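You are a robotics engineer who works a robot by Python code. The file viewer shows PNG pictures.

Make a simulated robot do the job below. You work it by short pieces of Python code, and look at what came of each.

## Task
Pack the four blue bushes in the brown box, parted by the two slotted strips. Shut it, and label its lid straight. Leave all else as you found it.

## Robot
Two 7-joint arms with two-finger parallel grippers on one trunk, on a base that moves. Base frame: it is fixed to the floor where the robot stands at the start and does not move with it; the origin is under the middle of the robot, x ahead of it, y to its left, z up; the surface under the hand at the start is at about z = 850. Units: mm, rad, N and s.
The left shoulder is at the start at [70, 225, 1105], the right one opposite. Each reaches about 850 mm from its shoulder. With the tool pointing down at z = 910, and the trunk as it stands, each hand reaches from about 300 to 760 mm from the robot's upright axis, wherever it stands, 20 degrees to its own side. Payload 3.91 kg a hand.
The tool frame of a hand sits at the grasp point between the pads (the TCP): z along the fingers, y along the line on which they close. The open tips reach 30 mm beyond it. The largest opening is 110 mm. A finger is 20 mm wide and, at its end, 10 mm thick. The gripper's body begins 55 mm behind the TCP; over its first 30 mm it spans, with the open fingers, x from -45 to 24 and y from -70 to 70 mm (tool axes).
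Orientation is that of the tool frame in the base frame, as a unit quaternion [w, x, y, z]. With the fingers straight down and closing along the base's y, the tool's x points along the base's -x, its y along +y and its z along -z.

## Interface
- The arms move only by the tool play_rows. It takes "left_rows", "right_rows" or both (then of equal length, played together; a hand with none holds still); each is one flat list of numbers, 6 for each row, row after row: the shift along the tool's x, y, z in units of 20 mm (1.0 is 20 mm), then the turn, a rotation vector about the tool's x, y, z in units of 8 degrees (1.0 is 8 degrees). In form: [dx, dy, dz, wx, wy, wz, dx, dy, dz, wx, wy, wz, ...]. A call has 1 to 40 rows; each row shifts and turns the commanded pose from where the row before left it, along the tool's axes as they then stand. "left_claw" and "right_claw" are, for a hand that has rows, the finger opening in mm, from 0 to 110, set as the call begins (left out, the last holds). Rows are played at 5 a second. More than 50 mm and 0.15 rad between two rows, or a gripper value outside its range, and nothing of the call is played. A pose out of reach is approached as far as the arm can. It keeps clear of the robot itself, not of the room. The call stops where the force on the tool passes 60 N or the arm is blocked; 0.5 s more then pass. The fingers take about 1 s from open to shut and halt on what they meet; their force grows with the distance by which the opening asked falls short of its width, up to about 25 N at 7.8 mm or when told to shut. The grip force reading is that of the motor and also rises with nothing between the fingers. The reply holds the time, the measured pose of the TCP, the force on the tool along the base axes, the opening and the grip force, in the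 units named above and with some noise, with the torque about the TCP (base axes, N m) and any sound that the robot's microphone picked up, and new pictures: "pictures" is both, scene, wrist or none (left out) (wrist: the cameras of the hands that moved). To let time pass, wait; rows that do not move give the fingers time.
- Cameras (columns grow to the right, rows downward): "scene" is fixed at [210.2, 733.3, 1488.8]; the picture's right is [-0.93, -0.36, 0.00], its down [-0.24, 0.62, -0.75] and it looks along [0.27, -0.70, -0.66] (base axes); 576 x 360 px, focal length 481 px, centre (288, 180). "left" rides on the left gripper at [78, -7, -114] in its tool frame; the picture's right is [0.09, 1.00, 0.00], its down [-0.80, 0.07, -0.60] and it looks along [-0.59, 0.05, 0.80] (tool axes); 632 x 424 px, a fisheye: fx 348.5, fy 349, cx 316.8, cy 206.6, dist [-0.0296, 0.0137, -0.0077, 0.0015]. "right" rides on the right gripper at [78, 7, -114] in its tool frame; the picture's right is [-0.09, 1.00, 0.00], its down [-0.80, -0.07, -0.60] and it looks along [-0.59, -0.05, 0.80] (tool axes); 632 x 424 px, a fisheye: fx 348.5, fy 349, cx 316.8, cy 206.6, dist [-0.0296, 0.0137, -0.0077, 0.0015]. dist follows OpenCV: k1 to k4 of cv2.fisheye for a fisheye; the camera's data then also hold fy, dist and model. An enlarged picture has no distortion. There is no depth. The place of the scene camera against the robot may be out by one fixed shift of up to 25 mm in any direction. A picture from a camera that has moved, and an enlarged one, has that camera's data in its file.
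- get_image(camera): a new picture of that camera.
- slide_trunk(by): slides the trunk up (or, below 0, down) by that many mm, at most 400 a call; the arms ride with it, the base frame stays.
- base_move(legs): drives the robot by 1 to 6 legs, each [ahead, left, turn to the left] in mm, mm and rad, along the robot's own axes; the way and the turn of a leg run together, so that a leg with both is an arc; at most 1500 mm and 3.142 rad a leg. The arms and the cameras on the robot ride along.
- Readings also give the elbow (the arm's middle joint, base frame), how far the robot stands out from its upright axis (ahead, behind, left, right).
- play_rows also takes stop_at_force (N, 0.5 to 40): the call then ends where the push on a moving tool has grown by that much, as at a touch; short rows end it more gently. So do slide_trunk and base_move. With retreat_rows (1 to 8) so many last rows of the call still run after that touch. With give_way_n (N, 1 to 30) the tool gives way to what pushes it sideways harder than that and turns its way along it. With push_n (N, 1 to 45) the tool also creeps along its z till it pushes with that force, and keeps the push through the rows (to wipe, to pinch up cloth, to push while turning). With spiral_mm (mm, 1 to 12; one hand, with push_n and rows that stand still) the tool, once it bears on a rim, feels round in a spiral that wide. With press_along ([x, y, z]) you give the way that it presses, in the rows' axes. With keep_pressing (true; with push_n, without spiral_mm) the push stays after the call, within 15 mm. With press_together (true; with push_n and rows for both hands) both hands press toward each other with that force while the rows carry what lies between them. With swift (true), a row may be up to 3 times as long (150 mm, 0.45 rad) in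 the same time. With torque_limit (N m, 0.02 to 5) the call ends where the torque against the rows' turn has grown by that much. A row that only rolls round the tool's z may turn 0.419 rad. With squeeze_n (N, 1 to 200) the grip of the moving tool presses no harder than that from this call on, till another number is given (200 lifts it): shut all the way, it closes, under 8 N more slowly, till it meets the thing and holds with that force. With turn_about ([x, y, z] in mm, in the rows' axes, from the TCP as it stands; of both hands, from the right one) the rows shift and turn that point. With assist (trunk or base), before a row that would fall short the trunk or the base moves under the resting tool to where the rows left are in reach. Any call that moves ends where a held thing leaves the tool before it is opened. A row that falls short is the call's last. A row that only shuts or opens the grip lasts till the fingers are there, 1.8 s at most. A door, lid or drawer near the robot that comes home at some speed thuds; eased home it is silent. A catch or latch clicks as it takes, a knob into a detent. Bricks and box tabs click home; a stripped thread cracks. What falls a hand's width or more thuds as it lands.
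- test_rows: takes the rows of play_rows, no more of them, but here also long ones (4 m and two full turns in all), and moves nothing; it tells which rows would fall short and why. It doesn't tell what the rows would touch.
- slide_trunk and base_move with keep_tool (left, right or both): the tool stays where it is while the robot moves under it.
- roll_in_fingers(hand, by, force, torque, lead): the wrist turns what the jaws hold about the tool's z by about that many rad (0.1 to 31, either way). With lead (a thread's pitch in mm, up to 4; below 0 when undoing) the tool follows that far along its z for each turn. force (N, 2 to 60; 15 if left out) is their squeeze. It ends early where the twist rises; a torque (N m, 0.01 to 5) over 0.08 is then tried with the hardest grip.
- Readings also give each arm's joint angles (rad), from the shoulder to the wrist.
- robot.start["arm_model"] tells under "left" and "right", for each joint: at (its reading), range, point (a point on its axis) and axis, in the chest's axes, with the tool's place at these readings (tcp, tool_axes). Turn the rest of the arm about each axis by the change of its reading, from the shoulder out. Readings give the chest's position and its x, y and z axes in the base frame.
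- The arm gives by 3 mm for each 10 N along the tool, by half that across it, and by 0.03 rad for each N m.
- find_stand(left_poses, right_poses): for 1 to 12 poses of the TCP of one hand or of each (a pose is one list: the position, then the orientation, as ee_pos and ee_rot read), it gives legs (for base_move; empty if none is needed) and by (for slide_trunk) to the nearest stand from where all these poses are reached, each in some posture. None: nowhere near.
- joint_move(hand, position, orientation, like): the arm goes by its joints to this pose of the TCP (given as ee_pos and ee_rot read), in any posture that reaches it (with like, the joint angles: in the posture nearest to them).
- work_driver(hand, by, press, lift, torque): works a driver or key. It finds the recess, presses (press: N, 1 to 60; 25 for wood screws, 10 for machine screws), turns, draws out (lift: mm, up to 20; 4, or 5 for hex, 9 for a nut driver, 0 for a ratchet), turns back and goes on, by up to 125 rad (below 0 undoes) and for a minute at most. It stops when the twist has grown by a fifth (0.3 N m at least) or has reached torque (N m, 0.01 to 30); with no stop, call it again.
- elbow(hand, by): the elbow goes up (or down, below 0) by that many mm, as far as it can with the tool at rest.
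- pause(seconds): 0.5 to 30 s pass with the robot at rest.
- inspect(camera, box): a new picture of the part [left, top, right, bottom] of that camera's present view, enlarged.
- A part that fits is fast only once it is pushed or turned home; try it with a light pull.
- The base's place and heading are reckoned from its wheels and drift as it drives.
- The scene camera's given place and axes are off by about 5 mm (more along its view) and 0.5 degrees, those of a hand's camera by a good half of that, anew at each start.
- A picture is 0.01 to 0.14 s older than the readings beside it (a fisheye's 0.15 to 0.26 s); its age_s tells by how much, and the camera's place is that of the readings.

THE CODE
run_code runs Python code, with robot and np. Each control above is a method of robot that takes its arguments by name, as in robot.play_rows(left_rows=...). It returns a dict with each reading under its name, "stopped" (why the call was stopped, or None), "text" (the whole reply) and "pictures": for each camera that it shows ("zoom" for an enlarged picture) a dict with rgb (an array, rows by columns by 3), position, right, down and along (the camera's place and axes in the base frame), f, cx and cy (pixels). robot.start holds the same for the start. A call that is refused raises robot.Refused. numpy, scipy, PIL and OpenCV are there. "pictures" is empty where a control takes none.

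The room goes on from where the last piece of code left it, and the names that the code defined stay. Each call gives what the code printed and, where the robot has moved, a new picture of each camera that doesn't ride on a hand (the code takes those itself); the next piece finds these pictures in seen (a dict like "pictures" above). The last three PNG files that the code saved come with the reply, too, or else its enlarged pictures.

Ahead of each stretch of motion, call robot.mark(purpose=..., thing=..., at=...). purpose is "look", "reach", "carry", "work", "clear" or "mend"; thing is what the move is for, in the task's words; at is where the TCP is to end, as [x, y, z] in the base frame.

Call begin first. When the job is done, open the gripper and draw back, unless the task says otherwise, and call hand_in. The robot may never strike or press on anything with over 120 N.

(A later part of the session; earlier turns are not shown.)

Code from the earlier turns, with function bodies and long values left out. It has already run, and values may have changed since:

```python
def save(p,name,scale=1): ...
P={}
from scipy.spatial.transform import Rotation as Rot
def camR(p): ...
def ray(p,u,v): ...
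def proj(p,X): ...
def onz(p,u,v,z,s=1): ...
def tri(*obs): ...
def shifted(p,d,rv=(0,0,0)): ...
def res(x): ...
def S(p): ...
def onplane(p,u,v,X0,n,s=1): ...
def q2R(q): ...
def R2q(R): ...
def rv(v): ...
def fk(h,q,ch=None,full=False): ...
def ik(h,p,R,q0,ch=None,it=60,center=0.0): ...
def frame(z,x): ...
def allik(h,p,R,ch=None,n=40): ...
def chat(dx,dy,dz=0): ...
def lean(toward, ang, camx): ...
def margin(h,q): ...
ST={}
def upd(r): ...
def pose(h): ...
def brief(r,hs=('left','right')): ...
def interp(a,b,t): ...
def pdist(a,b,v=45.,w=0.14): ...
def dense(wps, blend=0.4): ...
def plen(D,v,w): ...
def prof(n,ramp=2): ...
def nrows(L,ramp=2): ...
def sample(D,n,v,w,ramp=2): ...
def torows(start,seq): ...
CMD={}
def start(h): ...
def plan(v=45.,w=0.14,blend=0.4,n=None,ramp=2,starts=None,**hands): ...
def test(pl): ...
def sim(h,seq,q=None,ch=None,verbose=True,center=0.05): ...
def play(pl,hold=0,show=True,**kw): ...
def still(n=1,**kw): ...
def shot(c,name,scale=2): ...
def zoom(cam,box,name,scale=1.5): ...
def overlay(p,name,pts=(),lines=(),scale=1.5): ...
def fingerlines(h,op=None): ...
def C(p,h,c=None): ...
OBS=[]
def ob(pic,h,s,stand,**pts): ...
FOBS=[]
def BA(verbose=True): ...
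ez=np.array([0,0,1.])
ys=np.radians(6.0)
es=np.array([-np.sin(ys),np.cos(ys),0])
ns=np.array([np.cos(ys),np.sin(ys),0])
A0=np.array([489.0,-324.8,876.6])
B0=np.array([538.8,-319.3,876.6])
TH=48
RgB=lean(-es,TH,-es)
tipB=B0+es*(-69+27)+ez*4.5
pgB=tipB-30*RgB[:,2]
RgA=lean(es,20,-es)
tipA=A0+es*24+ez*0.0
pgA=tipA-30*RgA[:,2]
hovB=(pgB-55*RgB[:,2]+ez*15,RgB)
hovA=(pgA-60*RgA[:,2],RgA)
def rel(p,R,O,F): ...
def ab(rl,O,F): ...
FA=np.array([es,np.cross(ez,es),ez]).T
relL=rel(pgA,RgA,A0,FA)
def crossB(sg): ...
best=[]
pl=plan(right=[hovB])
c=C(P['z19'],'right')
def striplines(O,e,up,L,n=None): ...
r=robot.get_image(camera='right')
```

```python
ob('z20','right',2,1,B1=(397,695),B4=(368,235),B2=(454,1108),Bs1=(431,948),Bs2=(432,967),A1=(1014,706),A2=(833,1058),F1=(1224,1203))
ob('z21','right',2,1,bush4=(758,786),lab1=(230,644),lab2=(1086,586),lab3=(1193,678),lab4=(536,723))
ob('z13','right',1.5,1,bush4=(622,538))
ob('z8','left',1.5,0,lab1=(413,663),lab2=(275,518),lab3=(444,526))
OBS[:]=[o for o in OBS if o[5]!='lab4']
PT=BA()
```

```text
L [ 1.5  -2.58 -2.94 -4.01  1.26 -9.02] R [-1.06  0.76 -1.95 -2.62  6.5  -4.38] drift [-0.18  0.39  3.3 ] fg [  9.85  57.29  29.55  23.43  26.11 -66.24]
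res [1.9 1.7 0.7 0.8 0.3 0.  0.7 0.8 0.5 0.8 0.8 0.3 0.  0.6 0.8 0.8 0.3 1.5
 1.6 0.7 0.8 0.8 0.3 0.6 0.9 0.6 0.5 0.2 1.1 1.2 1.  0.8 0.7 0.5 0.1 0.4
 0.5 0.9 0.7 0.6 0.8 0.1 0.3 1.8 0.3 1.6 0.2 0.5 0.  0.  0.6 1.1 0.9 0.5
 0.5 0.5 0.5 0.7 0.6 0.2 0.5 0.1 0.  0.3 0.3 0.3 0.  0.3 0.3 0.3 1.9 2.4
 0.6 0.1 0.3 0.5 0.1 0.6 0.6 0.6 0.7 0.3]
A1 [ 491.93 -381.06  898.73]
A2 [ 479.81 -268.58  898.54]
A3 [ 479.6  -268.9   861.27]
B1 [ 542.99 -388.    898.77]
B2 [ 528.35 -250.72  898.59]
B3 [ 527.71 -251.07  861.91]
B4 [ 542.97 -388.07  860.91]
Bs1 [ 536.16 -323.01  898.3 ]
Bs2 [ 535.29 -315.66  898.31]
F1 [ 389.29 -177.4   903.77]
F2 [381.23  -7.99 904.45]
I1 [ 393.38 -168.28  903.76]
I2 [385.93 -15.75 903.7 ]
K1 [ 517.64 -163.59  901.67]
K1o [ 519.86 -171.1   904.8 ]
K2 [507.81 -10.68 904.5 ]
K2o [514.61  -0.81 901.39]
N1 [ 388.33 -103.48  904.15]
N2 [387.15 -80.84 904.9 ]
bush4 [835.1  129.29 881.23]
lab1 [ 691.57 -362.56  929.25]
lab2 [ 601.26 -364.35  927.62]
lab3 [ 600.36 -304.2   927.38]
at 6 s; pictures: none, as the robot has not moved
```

```python
USECMD=False
A0=np.array([487.4,-324.7,880.0]); B0=np.array([537.2,-319.2,880.0])
tipB=B0+es*(-69+27)+ez*5; pgB=tipB-30*RgB[:,2]
pl=plan(right=[(pgB,RgB)],v=25); r=play(pl)
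zoom('right',[236,80,396,240],'z22',1.5)
overlay(C(P['z22'],'right'),'z22',lines=striplines(B0,es,ez,138)+fingerlines('right'),scale=1.5)
p,R=pose('right'); print('strip plane offset',(B0-p)@ns)
```

```text
t 7.3 stopped None
  right [ 543.1 -385.8  905.2] z [-0.08  0.74 -0.67] x [ 0.07 -0.67 -0.74] F [-0.7, 0.5, -1.0] T [-0.01, -0.01, -0.01] open 26.3 0.1 
     q [-0.94  2.28  0.49  1.47 -0.27  1.13  0.98] elb [245.3, -574.3, 1209.2]
  >> right joints allow a turn about the tool's z of: [2.269, -4.712]
  err right [-0.82 -2.66  0.13] [-0.02 -0.09  0.17]
strip plane offset 1.0939164709529339
at 7 s; pictures: scene, z22.png
```

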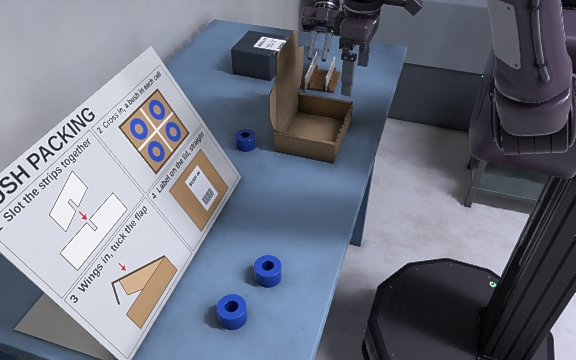

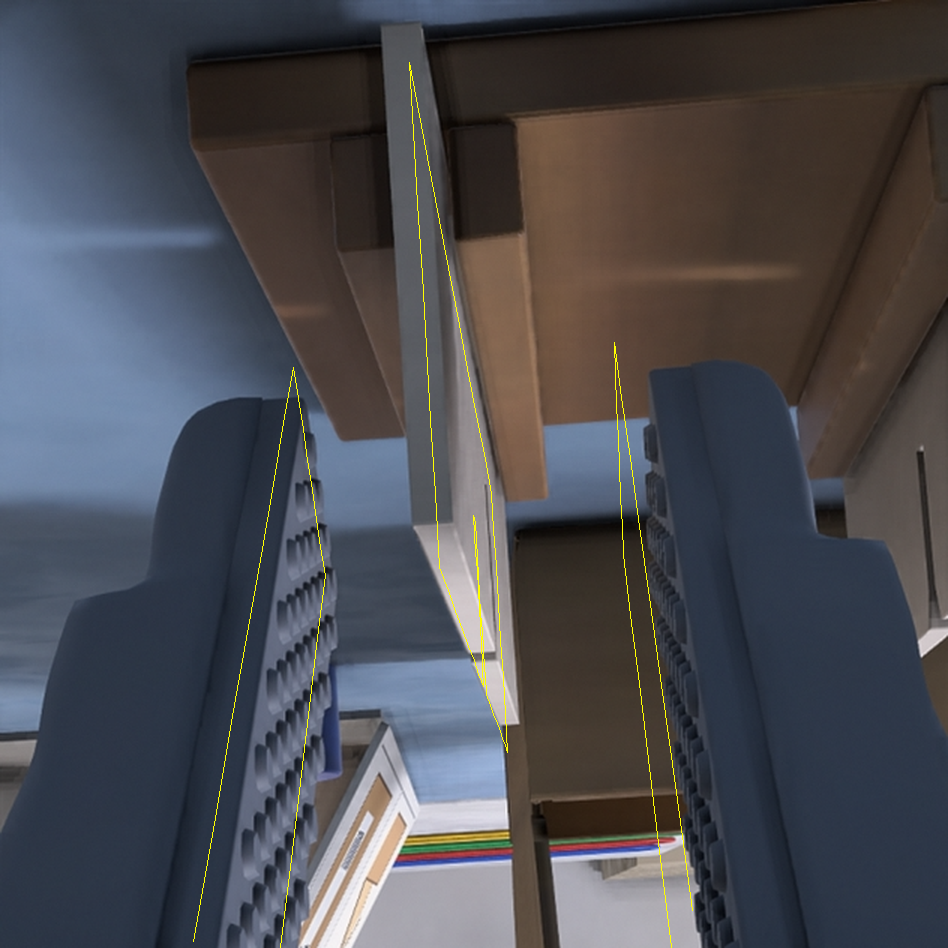

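```python
r=upd(robot.pause(seconds=0.5)); brief(r); print(r['chest position'],r['chest axes'],r['robot x, y, heading'])
zoom('right',[236,80,396,240],'z23',1.5); print(P['z23']['age_s'],P['z22']['age_s'],P['z23']['position'],P['z22']['position'])
overlay(C(P['z23'],'right'),'z23',lines=striplines(B0,es,ez,138)+fingerlines('right'),scale=1.5)
p,R=pose('right'); print('strip plane offset',(B0-p)@ns, fk('right',ST['right_joint angles'])[0])
```

```text
t 7.8 stopped None
  left [ 371.1  -69.8 1049.1] z [-0.  0. -1.] x [-1.  0.  0.] F [-0.7, 0.5, 0.6] T [0.0, 0.03, 0.03] open 110.1 0.1 
     q [ 2.81  0.33 -2.2   2.06 -0.87  0.95 -3.  ] elb [178.7, 176.4, 1375.0]
  right [ 543.1 -386.2  905.2] z [-0.08  0.74 -0.67] x [ 0.07 -0.67 -0.74] F [0.5, -0.2, 0.3] T [0.01, 0.0, -0.03] open 26.3 0.1 
     q [-0.94  2.28  0.49  1.47 -0.27  1.13  0.98] elb [244.8, -576.8, 1206.5]
[5.3, -130.1, 1104.4] [[1.0, -0.0029, -0.0037], [0.0029, 1.0, 0.0013], [0.0037, -0.0013, 1.0]] [-0.2, -129.9, -0.006]
0.218 0.243 [ 549.4 -521.9  924.8] [ 549.4 -521.6  924.7]
strip plane offset 1.1357278562599928 [ 540.35 -384.2   908.01]
at 8 s; pictures: scene, z23.png
```

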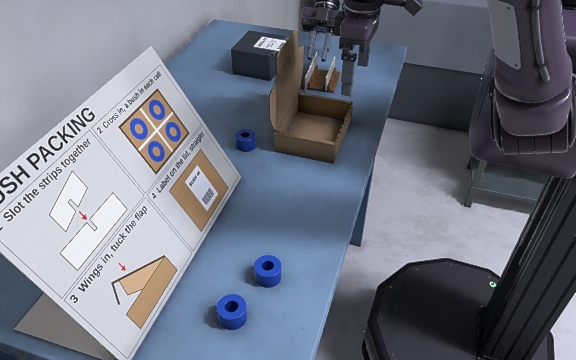

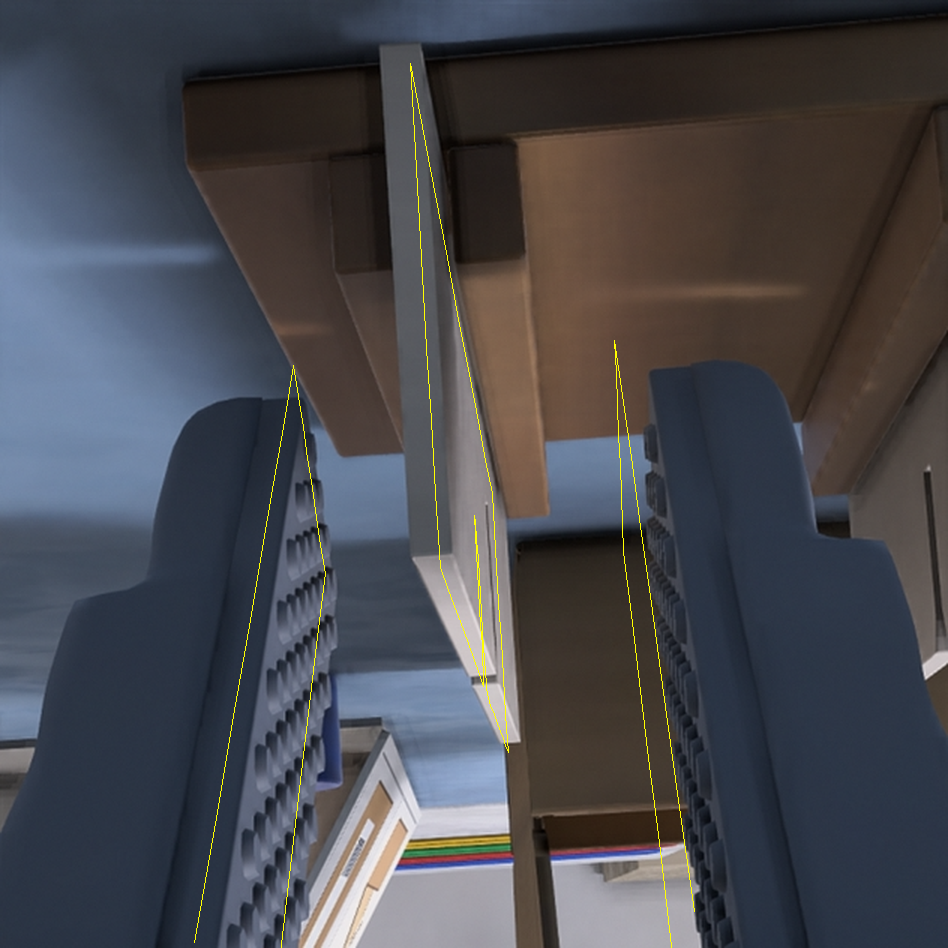

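```python
def mount(h,a=5.05,T=36.4):
    s=1 if h=='right' else -1; a=np.radians(a)*s; T=np.radians(T)
    r=np.array([-np.sin(a),np.cos(a),0]); al=np.array([-np.sin(T)*np.cos(a),-np.sin(T)*np.sin(a),np.cos(T)])
    return np.array([78,7*s,-114.]),np.array([r,np.cross(al,r),al]).T
def tcp_of(p,h):
    c,M=mount(h); R=camR(p)@M.T; return np.array(p['position'])-R@c,R
def cpose(h): return tcp_of(robot.get_image(camera=h)['pictures'][h],h)
for nm,h,(pp,RR) in [('left0','left',(robot.start['left_ee_pos'],q2R(robot.start['left_ee_rot']))),('right0','right',(robot.start['right_ee_pos'],q2R(robot.start['right_ee_rot']))),('f_left','left',FOBS[0][3]),('f_right','right',FOBS[-1][3]),('z23','right',pose('right'))]:
    a,b=tcp_of(P[nm],h); print(nm,a,a-np.array(pp),Rot.from_matrix(RR.T@b).as_rotvec()*1000)
print(cpose('left')[0],pose('left')[0])
FOBS[:]=[(h,k,uv,tcp_of(P['f_'+h],h)) for h,k,uv,_ in FOBS]
OBS[:]=[o for o in OBS if o[0] not in('z20',)]
OBS[:]=[o for o in OBS if not(o[0]=='z21' and o[5].startswith('lab')) and not o[5].startswith('lab') and o[5]!='bush4']
ob('z23','right',1.5,1,B1=(452,554),B4=(421,44),B2=(520,741),Bs1=(496,675),Bs2=(496,683))
PT=BA()
overlay(C(P['z23'],'right'),'z23',lines=[[PT['B4'],PT['B1'],PT['B2']]]+[[tcp_of(P['z23'],'right')[0]+tcp_of(P['z23'],'right')[1]@np.array([x,s*14.3,z]) for x,z in[(9.7,-40),(9.7,29.6),(-9.7,29.6),(-9.7,-40)]] for s in(1,-1)],scale=1.5)
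```

```text
left0 [ 371.4    59.03 1049.12] [ 1.2  -0.27  1.32] [-0.49  0.03 -1.27]
right0 [ 412.41 -304.81 1008.51] [ 0.71 -1.31  1.21] [ 4.63 -2.09  0.45]
f_left [ 372.72  -72.6  1048.19] [ 1.62 -1.5   0.29] [ 0.92 -0.26 -0.75]
f_right [ 411.47 -434.35 1007.21] [-1.43 -0.35  0.21] [ 3.35 -1.14  2.54]
z23 [ 541.86 -385.05  906.25] [-1.24  1.15  1.05] [ 0.38 -1.88 -0.19]
[ 371.58  -68.89 1047.55] [ 371.1  -69.8 1049.1]
L [ 0.23 -1.23  0.14 -1.95 -1.12 -5.65] R [-0.99 -0.88 -0.36 -6.5   2.26 -0.36] drift [-0.84  0.49  3.53] fg [  9.73  56.32  29.2   23.69  25.38 -65.45]
res [1.6 1.3 0.6 1.1 0.4 0.1 1.3 0.7 0.4 0.7 0.8 0.3 0.1 0.2 1.1 1.2 0.3 1.5
 1.3 0.5 0.8 0.7 0.5 0.5 1.  0.5 0.5 0.3 0.7 0.7 0.8 0.6 0.7 0.2 0.  0.5
 0.5 0.5 0.5 0.5 1.1 0.  0.2 1.6 0.2 1.5 0.3 0.4 0.  0.  0.4 1.  0.9 0.4
 0.4 0.7 0.7 0.5 0.7 0.9 0.7 0.5 0.2 0.2 0.4 0.3 0.9 0.7 0.6 0.6 0.1]
A1 [ 492.73 -382.31  897.16]
A2 [ 481.2  -269.92  896.96]
A3 [ 480.83 -270.29  859.85]
B1 [ 543.75 -389.55  897.09]
B2 [ 529.72 -252.33  896.91]
B3 [ 529.04 -252.71  860.43]
B4 [ 543.54 -389.42  859.63]
Bs1 [ 537.1  -324.52  896.71]
Bs2 [ 536.31 -317.15  896.71]
F1 [ 391.04 -178.67  902.27]
F2 [383.95  -9.41 902.56]
I1 [ 395.21 -169.58  902.24]
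I2 [388.63 -17.31 901.98]
K1 [ 517.61 -164.74  902.02]
K1o [ 521.42 -172.84  903.3 ]
K2 [510.25 -12.7  902.84]
K2o [515.54  -3.41 901.42]
N1 [ 390.54 -104.89  902.66]
N2 [389.47 -82.29 903.37]
at 8 s; pictures: z23.png
```

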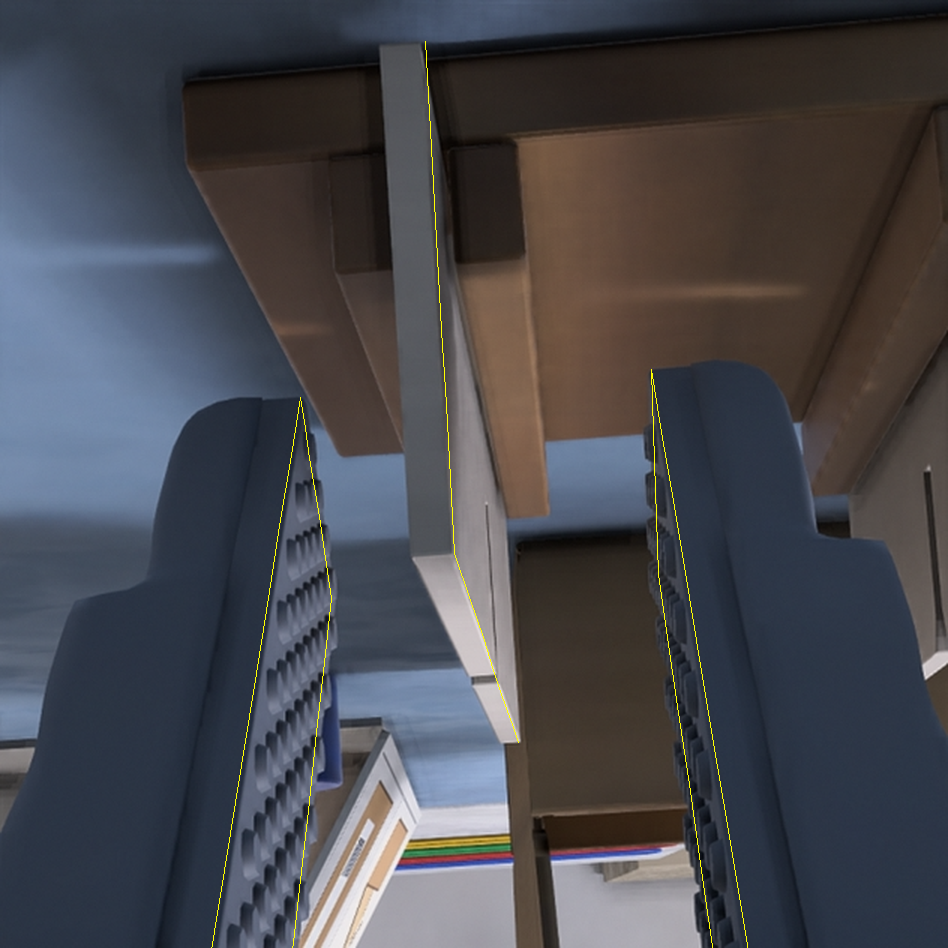

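```python
def fuse(h,g=0.5):
    a=pose(h); b=cpose(h); m=interp(a,b,0.5)
    if h in CMD and np.linalg.norm(CMD[h][0]-m[0])<5: m=interp(CMD[h],m,g)
    CMD[h]=m; return m
def start(h): return CMD[h] if h in CMD else fuse(h)
def play(pl,hold=0,show=True,refuse=True,**kw):
    args={h+'_rows':torows(*x)+[0.]*(6*hold) for h,x in pl.items()}
    r=upd(robot.play_rows(**args,**kw))
    if show: brief(r,list(pl))
    for h,x in pl.items():
        if r['stopped'] is None and not any(k in kw for k in('push_n','give_way_n')): CMD[h]=x[1][-1]
        else: CMD.pop(h,None)
        if show:
            p,R=pose(h); print('  err',h,p-x[1][-1][0],cpose(h)[0]-x[1][-1][0],np.round(np.degrees(Rot.from_matrix(R@x[1][-1][1].T).as_rotvec()),2))
        if refuse: fuse(h,0.3)
    return r
def T(p,h):
    # the picture's calibrated camera, in its own hand's tool frame
    c,M=mount(h); q=dict(p); q['position']=c; q['right'],q['down'],q['along']=M.T; return C(q,h)
def W(p,h,ps=None):
    # calibrated camera placed on the best pose estimate
    pp,R=ps or CMD[h]; q=T(p,h); q['position']=pp+R@q['position']
    for k in['right','down','along']: q[k]=R@q[k]
    return q
CMD={'right':(np.array([543.3,-385.6,905.1]),RgB),'left':(np.array([371.4,-70.5,1048.2]),pose('left')[1])}
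tp,tR=tcp_of(P['z23'],'right')
Bc=(PT['B1']+PT['B2'])/2+1.5*ns-ez*18.7; eB_=(PT['B2']-PT['B1']);eB_/=np.linalg.norm(eB_)
Bt=tR.T@(Bc-tp); print('B centre in tool',Bt,'dir',tR.T@eB_)
off=tR.T@((PT['B1']*0.8+PT['B2']*0.2)+1.5*ns-tp); print(off)
p,R=CMD['right']
robot.mark(purpose='reach',thing='long slotted strip',at=list(p+R[:,1]*off[1]))
r=play(plan(right=[(p+R[:,1]*off[1],R)],n=1),hold=4,right_claw=0)
zoom('right',[236,80,396,240],'z24',1.5)
```

```text
B centre in tool [-22.36  -3.18  66.44] dir [-0.67 -0.    0.74]
[-8.54 -3.02 23.16]
t 8.8 stopped None
  right [ 546.3 -385.1  905.2] z [-0.08  0.74 -0.67] x [ 0.07 -0.67 -0.74] F [0.1, 0.2, -0.1] T [0.01, 0.04, 0.0] open 1.8 25.5 
     q [-0.96  2.29  0.5   1.45 -0.27  1.13  0.99] elb [248.7, -574.7, 1207.6]
  >> right joints allow a turn about the tool's z of: [2.269, -4.712]
  err right [-0.    0.18  0.1 ] [-0.04  0.83  0.58] [-0.03  0.13  0.09]
at 9 s; pictures: scene, z24.png
```

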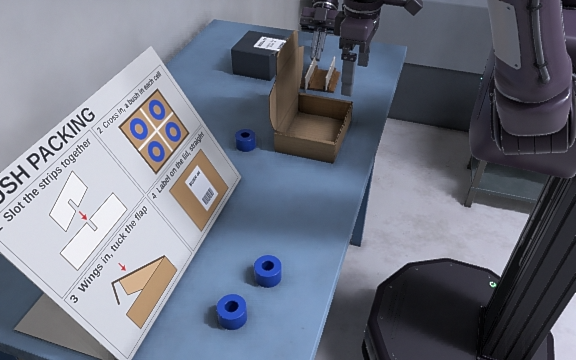

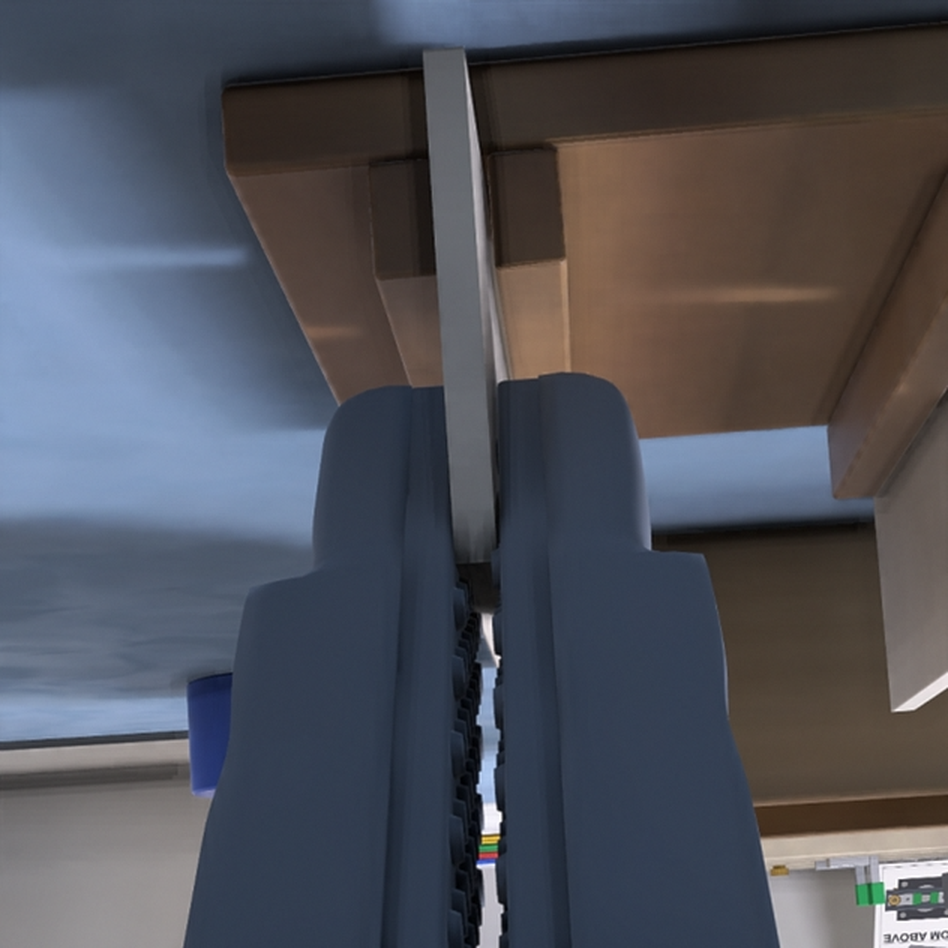

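```python
from scipy.spatial import cKDTree
def boxpts(lo,hi,st=12):
    g=[np.linspace(a,b,max(2,int(np.ceil((b-a)/st))+1)) for a,b in zip(lo,hi)]
    G=np.array(np.meshgrid(*g,indexing='ij')).reshape(3,-1).T
    return G[(np.isclose(G,lo)|np.isclose(G,hi)).any(1)]
def cyl(r,z0,z1): return np.array([[r*np.cos(a),r*np.sin(a),z] for a in np.linspace(0,2*np.pi,20,endpoint=False) for z in np.linspace(z0,z1,5)])
def handpts(op,fingers=True):
    L=[boxpts([-24,-56,-72],[24,56,-55]),boxpts([-29,-60,-112],[29,60,-72]),boxpts([-46,-22,-110],[-24,22,-66]),cyl(44,-150,-108),cyl(42,-225,-150),boxpts([62,-26,-142],[104,26,-102]),boxpts([40,-12,-142],[62,12,-125])]
    for s in(1,-1):
        a,b=sorted([s*op/2,s*(op/2+19)]); L.append(boxpts([-12,a,-60],[12,b,-25],8))
        if fingers:
            a,b=sorted([s*op/2,s*(op/2+15)]); L.append(boxpts([-10,a,-25],[10,b,5],8))
            a,b=sorted([s*op/2,s*(op/2+10)]); L.append(boxpts([-10,a,5],[10,b,30],8))
    return np.vstack(L)
Rz=lambda d: rv([0,0,np.radians(d)]); Ry=lambda d: rv([0,np.radians(d),0]); Rx=lambda d: rv([np.radians(d),0,0])
BOXO=np.array([452.3,-91.0,852.]); BOXR=Rz(2.45)
OB={'lid':(BOXO,BOXR,[62,-114,50],[68,114,172]),'flap':(BOXO,BOXR,[62,-73,170],[68,73,221]),'box':(BOXO,BOXR,[-66,-85,0],[66,85,51]),
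'rack':(np.array([513,-323.,852]),Rz(6),[-46,-50,0],[46,50,20]),'disp':(np.zeros(3),np.eye(3),[634,-397,850],[748,-272,925]),'label':(np.zeros(3),np.eye(3),[600,-367,924],[695,-303,928]),
'table':(np.zeros(3),Rz(2.8),[300,-620,820],[925,620,852]),'board':(np.array([549,102.,852]),Rz(2.2)@Ry(29.5),[-1,0,0],[6,436,306]),
'wall':(np.zeros(3),Rz(2.8),[935,-2000,0],[1000,2000,2000])}
def dbox(X,o):
    O,R,lo,hi=o; Y=(X-O)@R; d=np.maximum(np.array(lo)-Y,Y-np.array(hi)); return (np.linalg.norm(np.maximum(d,0),axis=1)+np.minimum(d.max(1),0))
def armpts(h,q,ch=None):
    pts=fk(h,q,ch,True)[2]; return np.vstack([np.linspace(pts[1],pts[3],8),np.linspace(pts[3],pts[4],10),np.linspace(pts[4],pts[5],3)])
def clear(h,seq,op,Q=None,extra=None,skip=(),fingers=True,ch=None):
    H=handpts(op,fingers); H=H if extra is None else np.vstack([H,extra]); out={}
    for i,(p,R) in enumerate(seq):
        X=H@R.T+p
        for k,o in OB.items():
            if k in skip: continue
            d=dbox(X,o).min()
            if Q is not None: d=min(d,dbox(armpts(h,Q[i],ch),o).min()-55)
            if k not in out or d<out[k][0]: out[k]=(round(float(d),0),i)
    print('clear',h,{k:v for k,v in out.items() if v[0]<80})
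def handgap(sl,sr,opl,opr,el=None,er=None):
    HL=handpts(opl);HR=handpts(opr)
    if el is not None: HL=np.vstack([HL,el])
    if er is not None: HR=np.vstack([HR,er])
    d=[cKDTree(HL@a[1].T+a[0]).query(HR@b[1].T+b[0])[0].min() for a,b in zip(sl,sr)]
    print('hand gap',np.round(d).astype(int))
A0=(PT['A1']+PT['A2'])/2+1.5*ns-ez*18.7; print(A0,Bc)
tipA=A0+es*24+ez*0.5; pgA=tipA-30*RgA[:,2]; hovA=(pgA-50*RgA[:,2],RgA)
relL=rel(pgA,RgA,A0,FA)
pR,RR=CMD['right']; Bnow=pR+RR@np.array([Bt[0],0,Bt[2]]); relR=rel(pR,RR,Bnow,crossB(1))
ptsB=(boxpts([-1.5,-69,-19],[1.5,69,19],8)@crossB(1).T+Bnow-pR)@RR
ptsA=(boxpts([-56.5,-1.5,-19],[56.5,1.5,19],8)@FA.T+A0-pgA)@RgA
OM=np.array([440,-265,1040.]); FM=Rz(12)@Rx(-45)@Ry(15)@np.diag([-1,-1,1.])
print('FM',FM)
mateL=ab(relL,OM,FM); preR=ab(relR,OM+FM[:,2]*44,FM)
liftB=(pR+ez*45,RR)
waitR=(np.array([490,-510,1040.]),interp(liftB,preR,0.8)[1])
plR=plan(right=[liftB,(np.array([525,-440,1010.]),interp(liftB,preR,0.2)[1]),waitR]); QR,_,_=sim('right',plR['right'][1]); clear('right',plR['right'][1],2,QR,ptsB)
print(len(QR),np.degrees(np.linalg.norm(Rot.from_matrix(preR[1]@RR.T).as_rotvec())),Rot.from_matrix(RR.T@preR[1]).as_rotvec(),preR[0])
plL=plan(left=[(np.array([430,-225,1030.]),interp(CMD['left'],hovA,0.7)[1]),hovA,(pgA,RgA)]); QL,_,_=sim('left',plL['left'][1]); clear('left',plL['left'][1],26,QL)
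handgap(plL['left'][1],[waitR]*40,26,2,None,ptsB)
```

```text
[ 488.46 -325.96  878.36] [ 538.23 -320.78  878.3 ]
FM [[-0.98  0.15  0.11]
 [-0.02 -0.69  0.72]
 [ 0.18  0.71  0.68]]
sim right maxerr 0.0 min margin 0.22 [-0.94  2.29  0.49  1.44 -0.27  1.16  1.  ] end [-0.63  1.73  0.34  1.43  0.36  1.48 -0.74]
clear right {'lid': (51.0, 0), 'rack': (1.0, 0), 'disp': (47.0, 0), 'label': (39.0, 0), 'table': (21.0, 0)}
20 168.4561891736902 [ 0.97  0.01 -2.78] [ 451.2  -297.84 1096.53]
sim left maxerr 0.0 min margin 0.03 [ 2.77  0.32 -2.17  2.03 -0.9   0.94 -2.97] end [ 1.93 -0.05 -1.88  1.36 -0.95  0.41 -1.48]
clear left {'lid': (12.0, 13), 'flap': (22.0, 14), 'box': (71.0, 15), 'rack': (3.0, 15), 'label': (72.0, 15), 'table': (23.0, 15)}
hand gap [289 279 266 250 231 211 192 174 156 138 123 113 107 100  75  62]
at 9 s; pictures: none, as the robot has not moved
```

```python
pl=plan(right=[liftB,(np.array([525,-440,1010.]),interp(liftB,preR,0.2)[1]),waitR],left=[(np.array([430,-225,1030.]),interp(CMD['left'],hovA,0.7)[1]),hovA],n=22)
handgap(pl['left'][1],pl['right'][1],26,2,None,ptsB); clear('left',pl['left'][1],26)
rt=test(pl)
if 'every row is in reach' in rt['text'] and 'short' not in rt['text']:
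    robot.mark(purpose='carry',thing='long slotted strip (right hand); left hand reaches for the short strip',at=list(waitR[0]))
    r=play(pl,hold=1,left_claw=26)
    shot('left','l2'); zoom('left',[216,60,416,260],'z25',2)
    overlay(W(P['z25'],'left'),'z25o',lines=striplines(A0,es,ez,113),scale=2)
```

```text
hand gap [240 222 207 197 188 180 174 165 156 148 140 134 128 120 111 104  98  96
  98 100  99  99]
clear left {'lid': (12.0, 21), 'flap': (33.0, 21), 'rack': (50.0, 21), 'table': (70.0, 21)}
TEST n= 22 every row is in reach
t 14.4 stopped None
  right [ 489.7 -509.7 1040.6] z [ 0.14  0.98 -0.15] x [0.67 0.02 0.74] F [0.4, -1.1, 0.1] T [-0.04, -0.03, 0.03] open 1.8 25.4 
     q [-0.56  1.73  0.26  1.45  0.42  1.46 -0.7 ] elb [112.6, -651.4, 1138.0]
  left [ 482.  -275.3  955. ] z [ 0.04 -0.34 -0.94] x [ 0.1  -0.94  0.34] F [-0.7, 1.7, 0.2] T [-0.01, 0.03, 0.02] open 25.8 0.1 
     q [ 2.08  0.02 -1.9   1.45 -0.91  0.52 -1.41] elb [335.8, 80.8, 1246.3]
  >> left joints allow a turn about the tool's z of: [2.094, -4.712] | right joints allow a turn about the tool's z of: [4.712, -3.142]
  err right [-0.3  0.3  0.6] [-0.51  0.62  1.38] [-0.01  0.03 -0.  ]
  err left [-1.09 -0.42  0.96] [-0.16  0.26  1.81] [ 0.1  -0.06  0.18]
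at 14 s; pictures: scene, l2.png, z25.png, z25o.png
```

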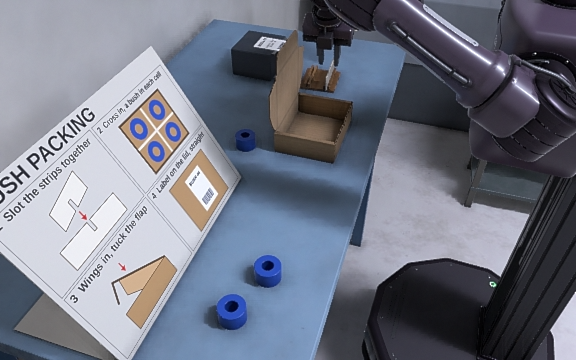

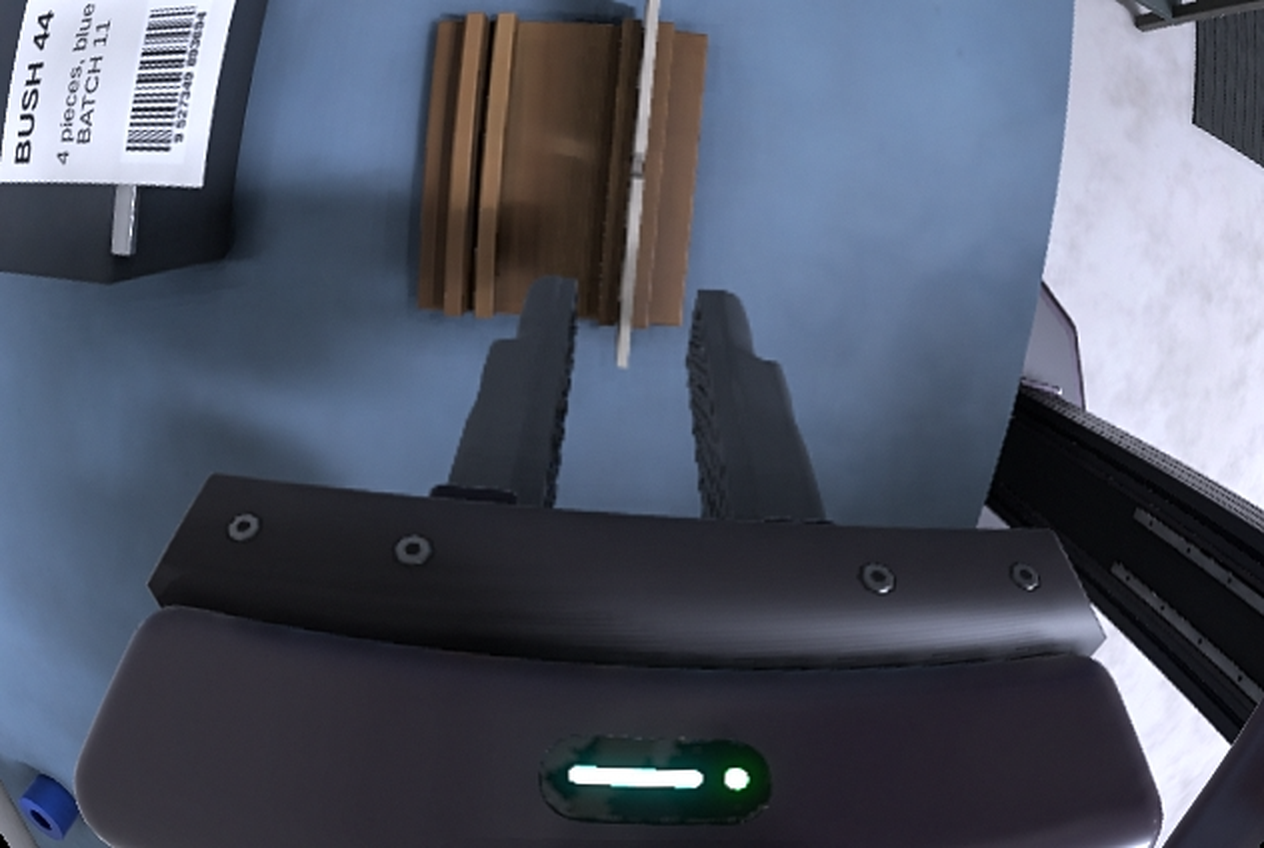

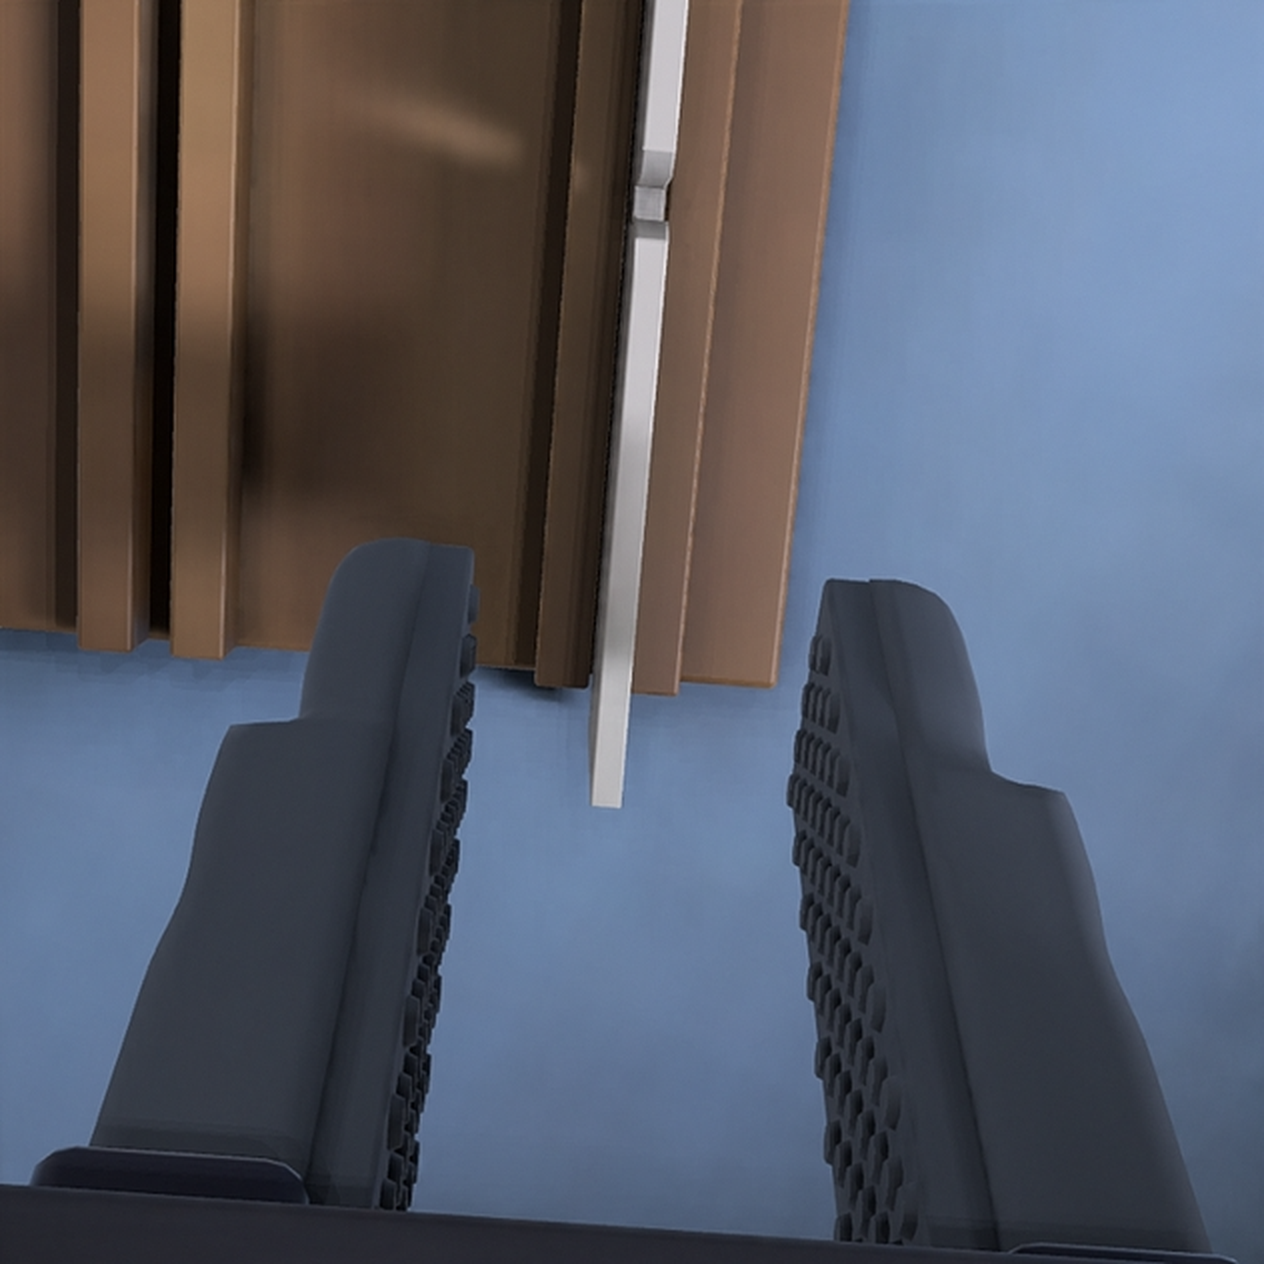

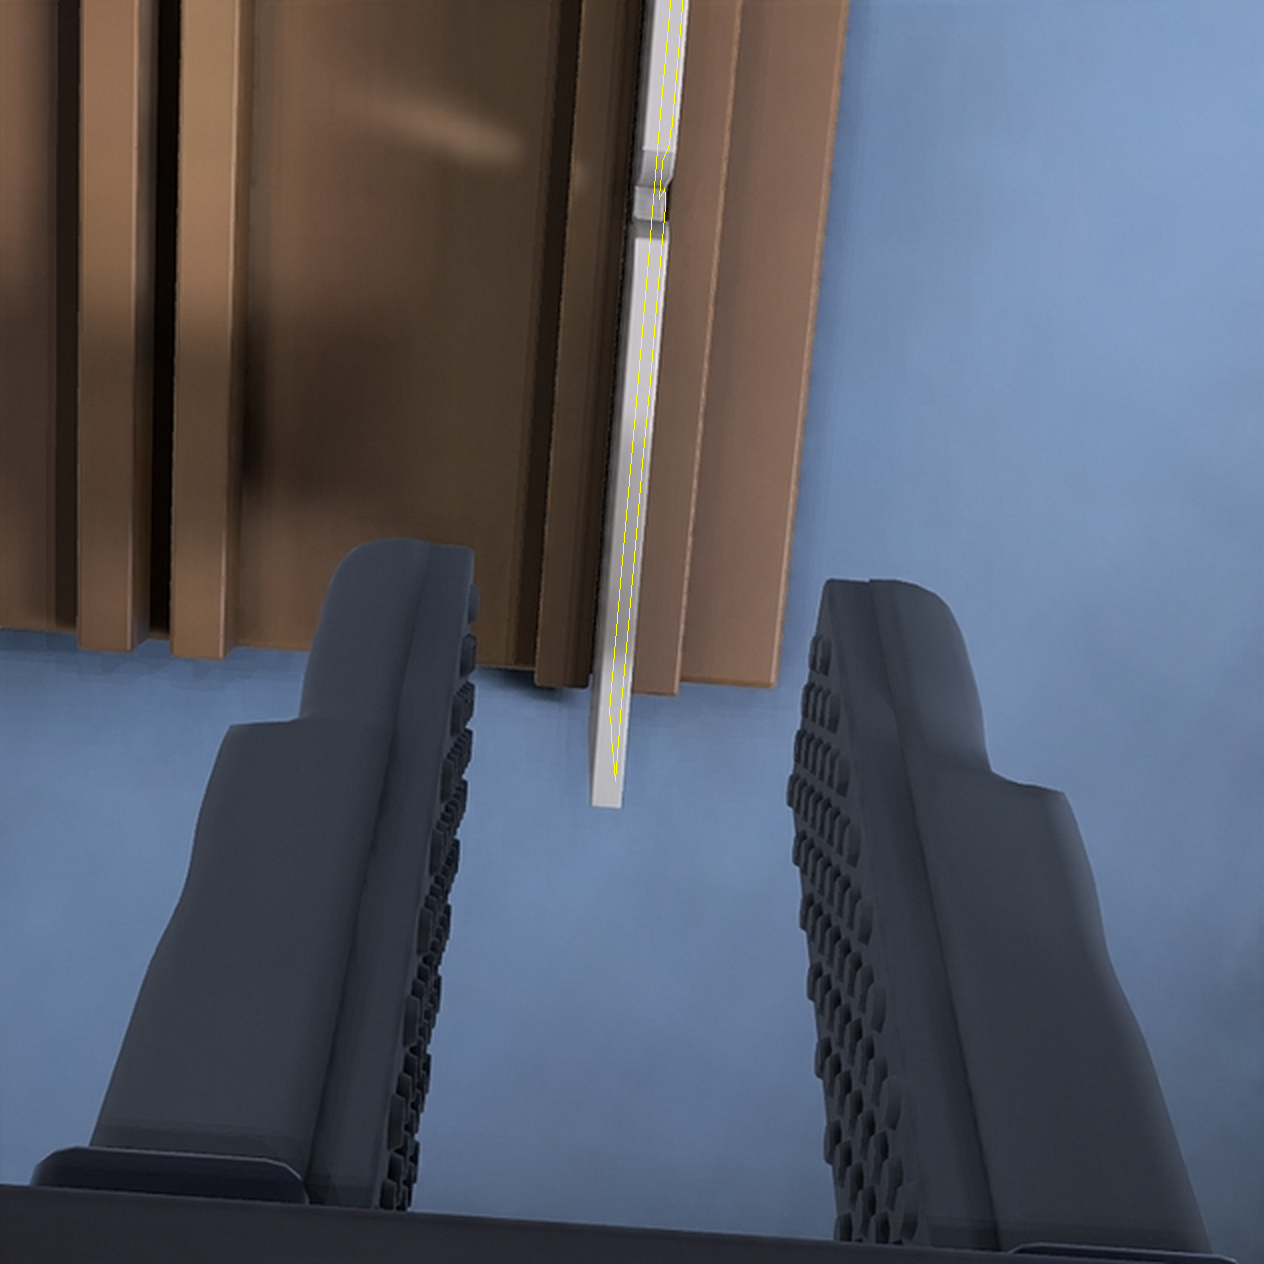

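```python
c=W(P['z25'],'left')
e1=onz(c,607,806,897.0,2); m1=onz(c,659,151,897,2); m2=onz(c,651,238,897,2); print(e1,m1,m2,(m1+m2)/2,np.linalg.norm(e1-(m1+m2)/2),(e1-m1)/np.linalg.norm(e1-m1))
zoom('left',[0,0,150,150],'zlab',1.5); LABCAM=W(P['zlab'],'left')
zoom('left',[0,364,60,424],'zb3',1); B3CAM=W(P['zb3'],'left')
A0=(m1+m2)/2-ez*18.7
tipA=A0+es*24+ez*0.5; pgA=tipA-30*RgA[:,2]
robot.mark(purpose='reach',thing='short slotted strip',at=list(pgA))
r=play(plan(left=[(pgA,RgA)],v=25))
r=still(2,left_claw=0)
zoom('left',[236,20,396,240],'z26',2)
```

```text
[ 482.84 -267.09  897.  ] [ 489.54 -326.87  897.  ] [ 488.82 -319.52  897.  ] [ 489.18 -323.19  897.  ] 56.459958397463794 [-0.11  0.99  0.  ]
t 15.5 stopped None
  left [ 484.3 -287.8  907.2] z [ 0.04 -0.34 -0.94] x [ 0.1  -0.94  0.34] F [0.0, -0.2, 0.7] T [0.0, 0.02, 0.02] open 25.8 0.1 
     q [ 1.99 -0.04 -1.94  1.41 -0.86  0.45 -1.41] elb [347.6, 67.1, 1222.7]
  >> left joints allow a turn about the tool's z of: [2.094, -4.712]
  err left [-1.3   1.32  0.21] [-0.95  0.79  0.19] [ 0.1   0.07 -0.  ]
t 16.6 stopped None
  left [ 484.4 -287.7  907.4] z [ 0.04 -0.34 -0.94] x [ 0.1  -0.94  0.34] F [-0.4, 0.5, -0.5] T [-0.01, -0.02, -0.01] open 1.9 24.6 
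     q [ 1.99 -0.04 -1.94  1.41 -0.86  0.45 -1.41] elb [347.6, 67.1, 1222.7]
  >> left joints allow a turn about the tool's z of: [2.094, -4.712]
at 17 s; pictures: scene, zlab.png, zb3.png, z26.png
```

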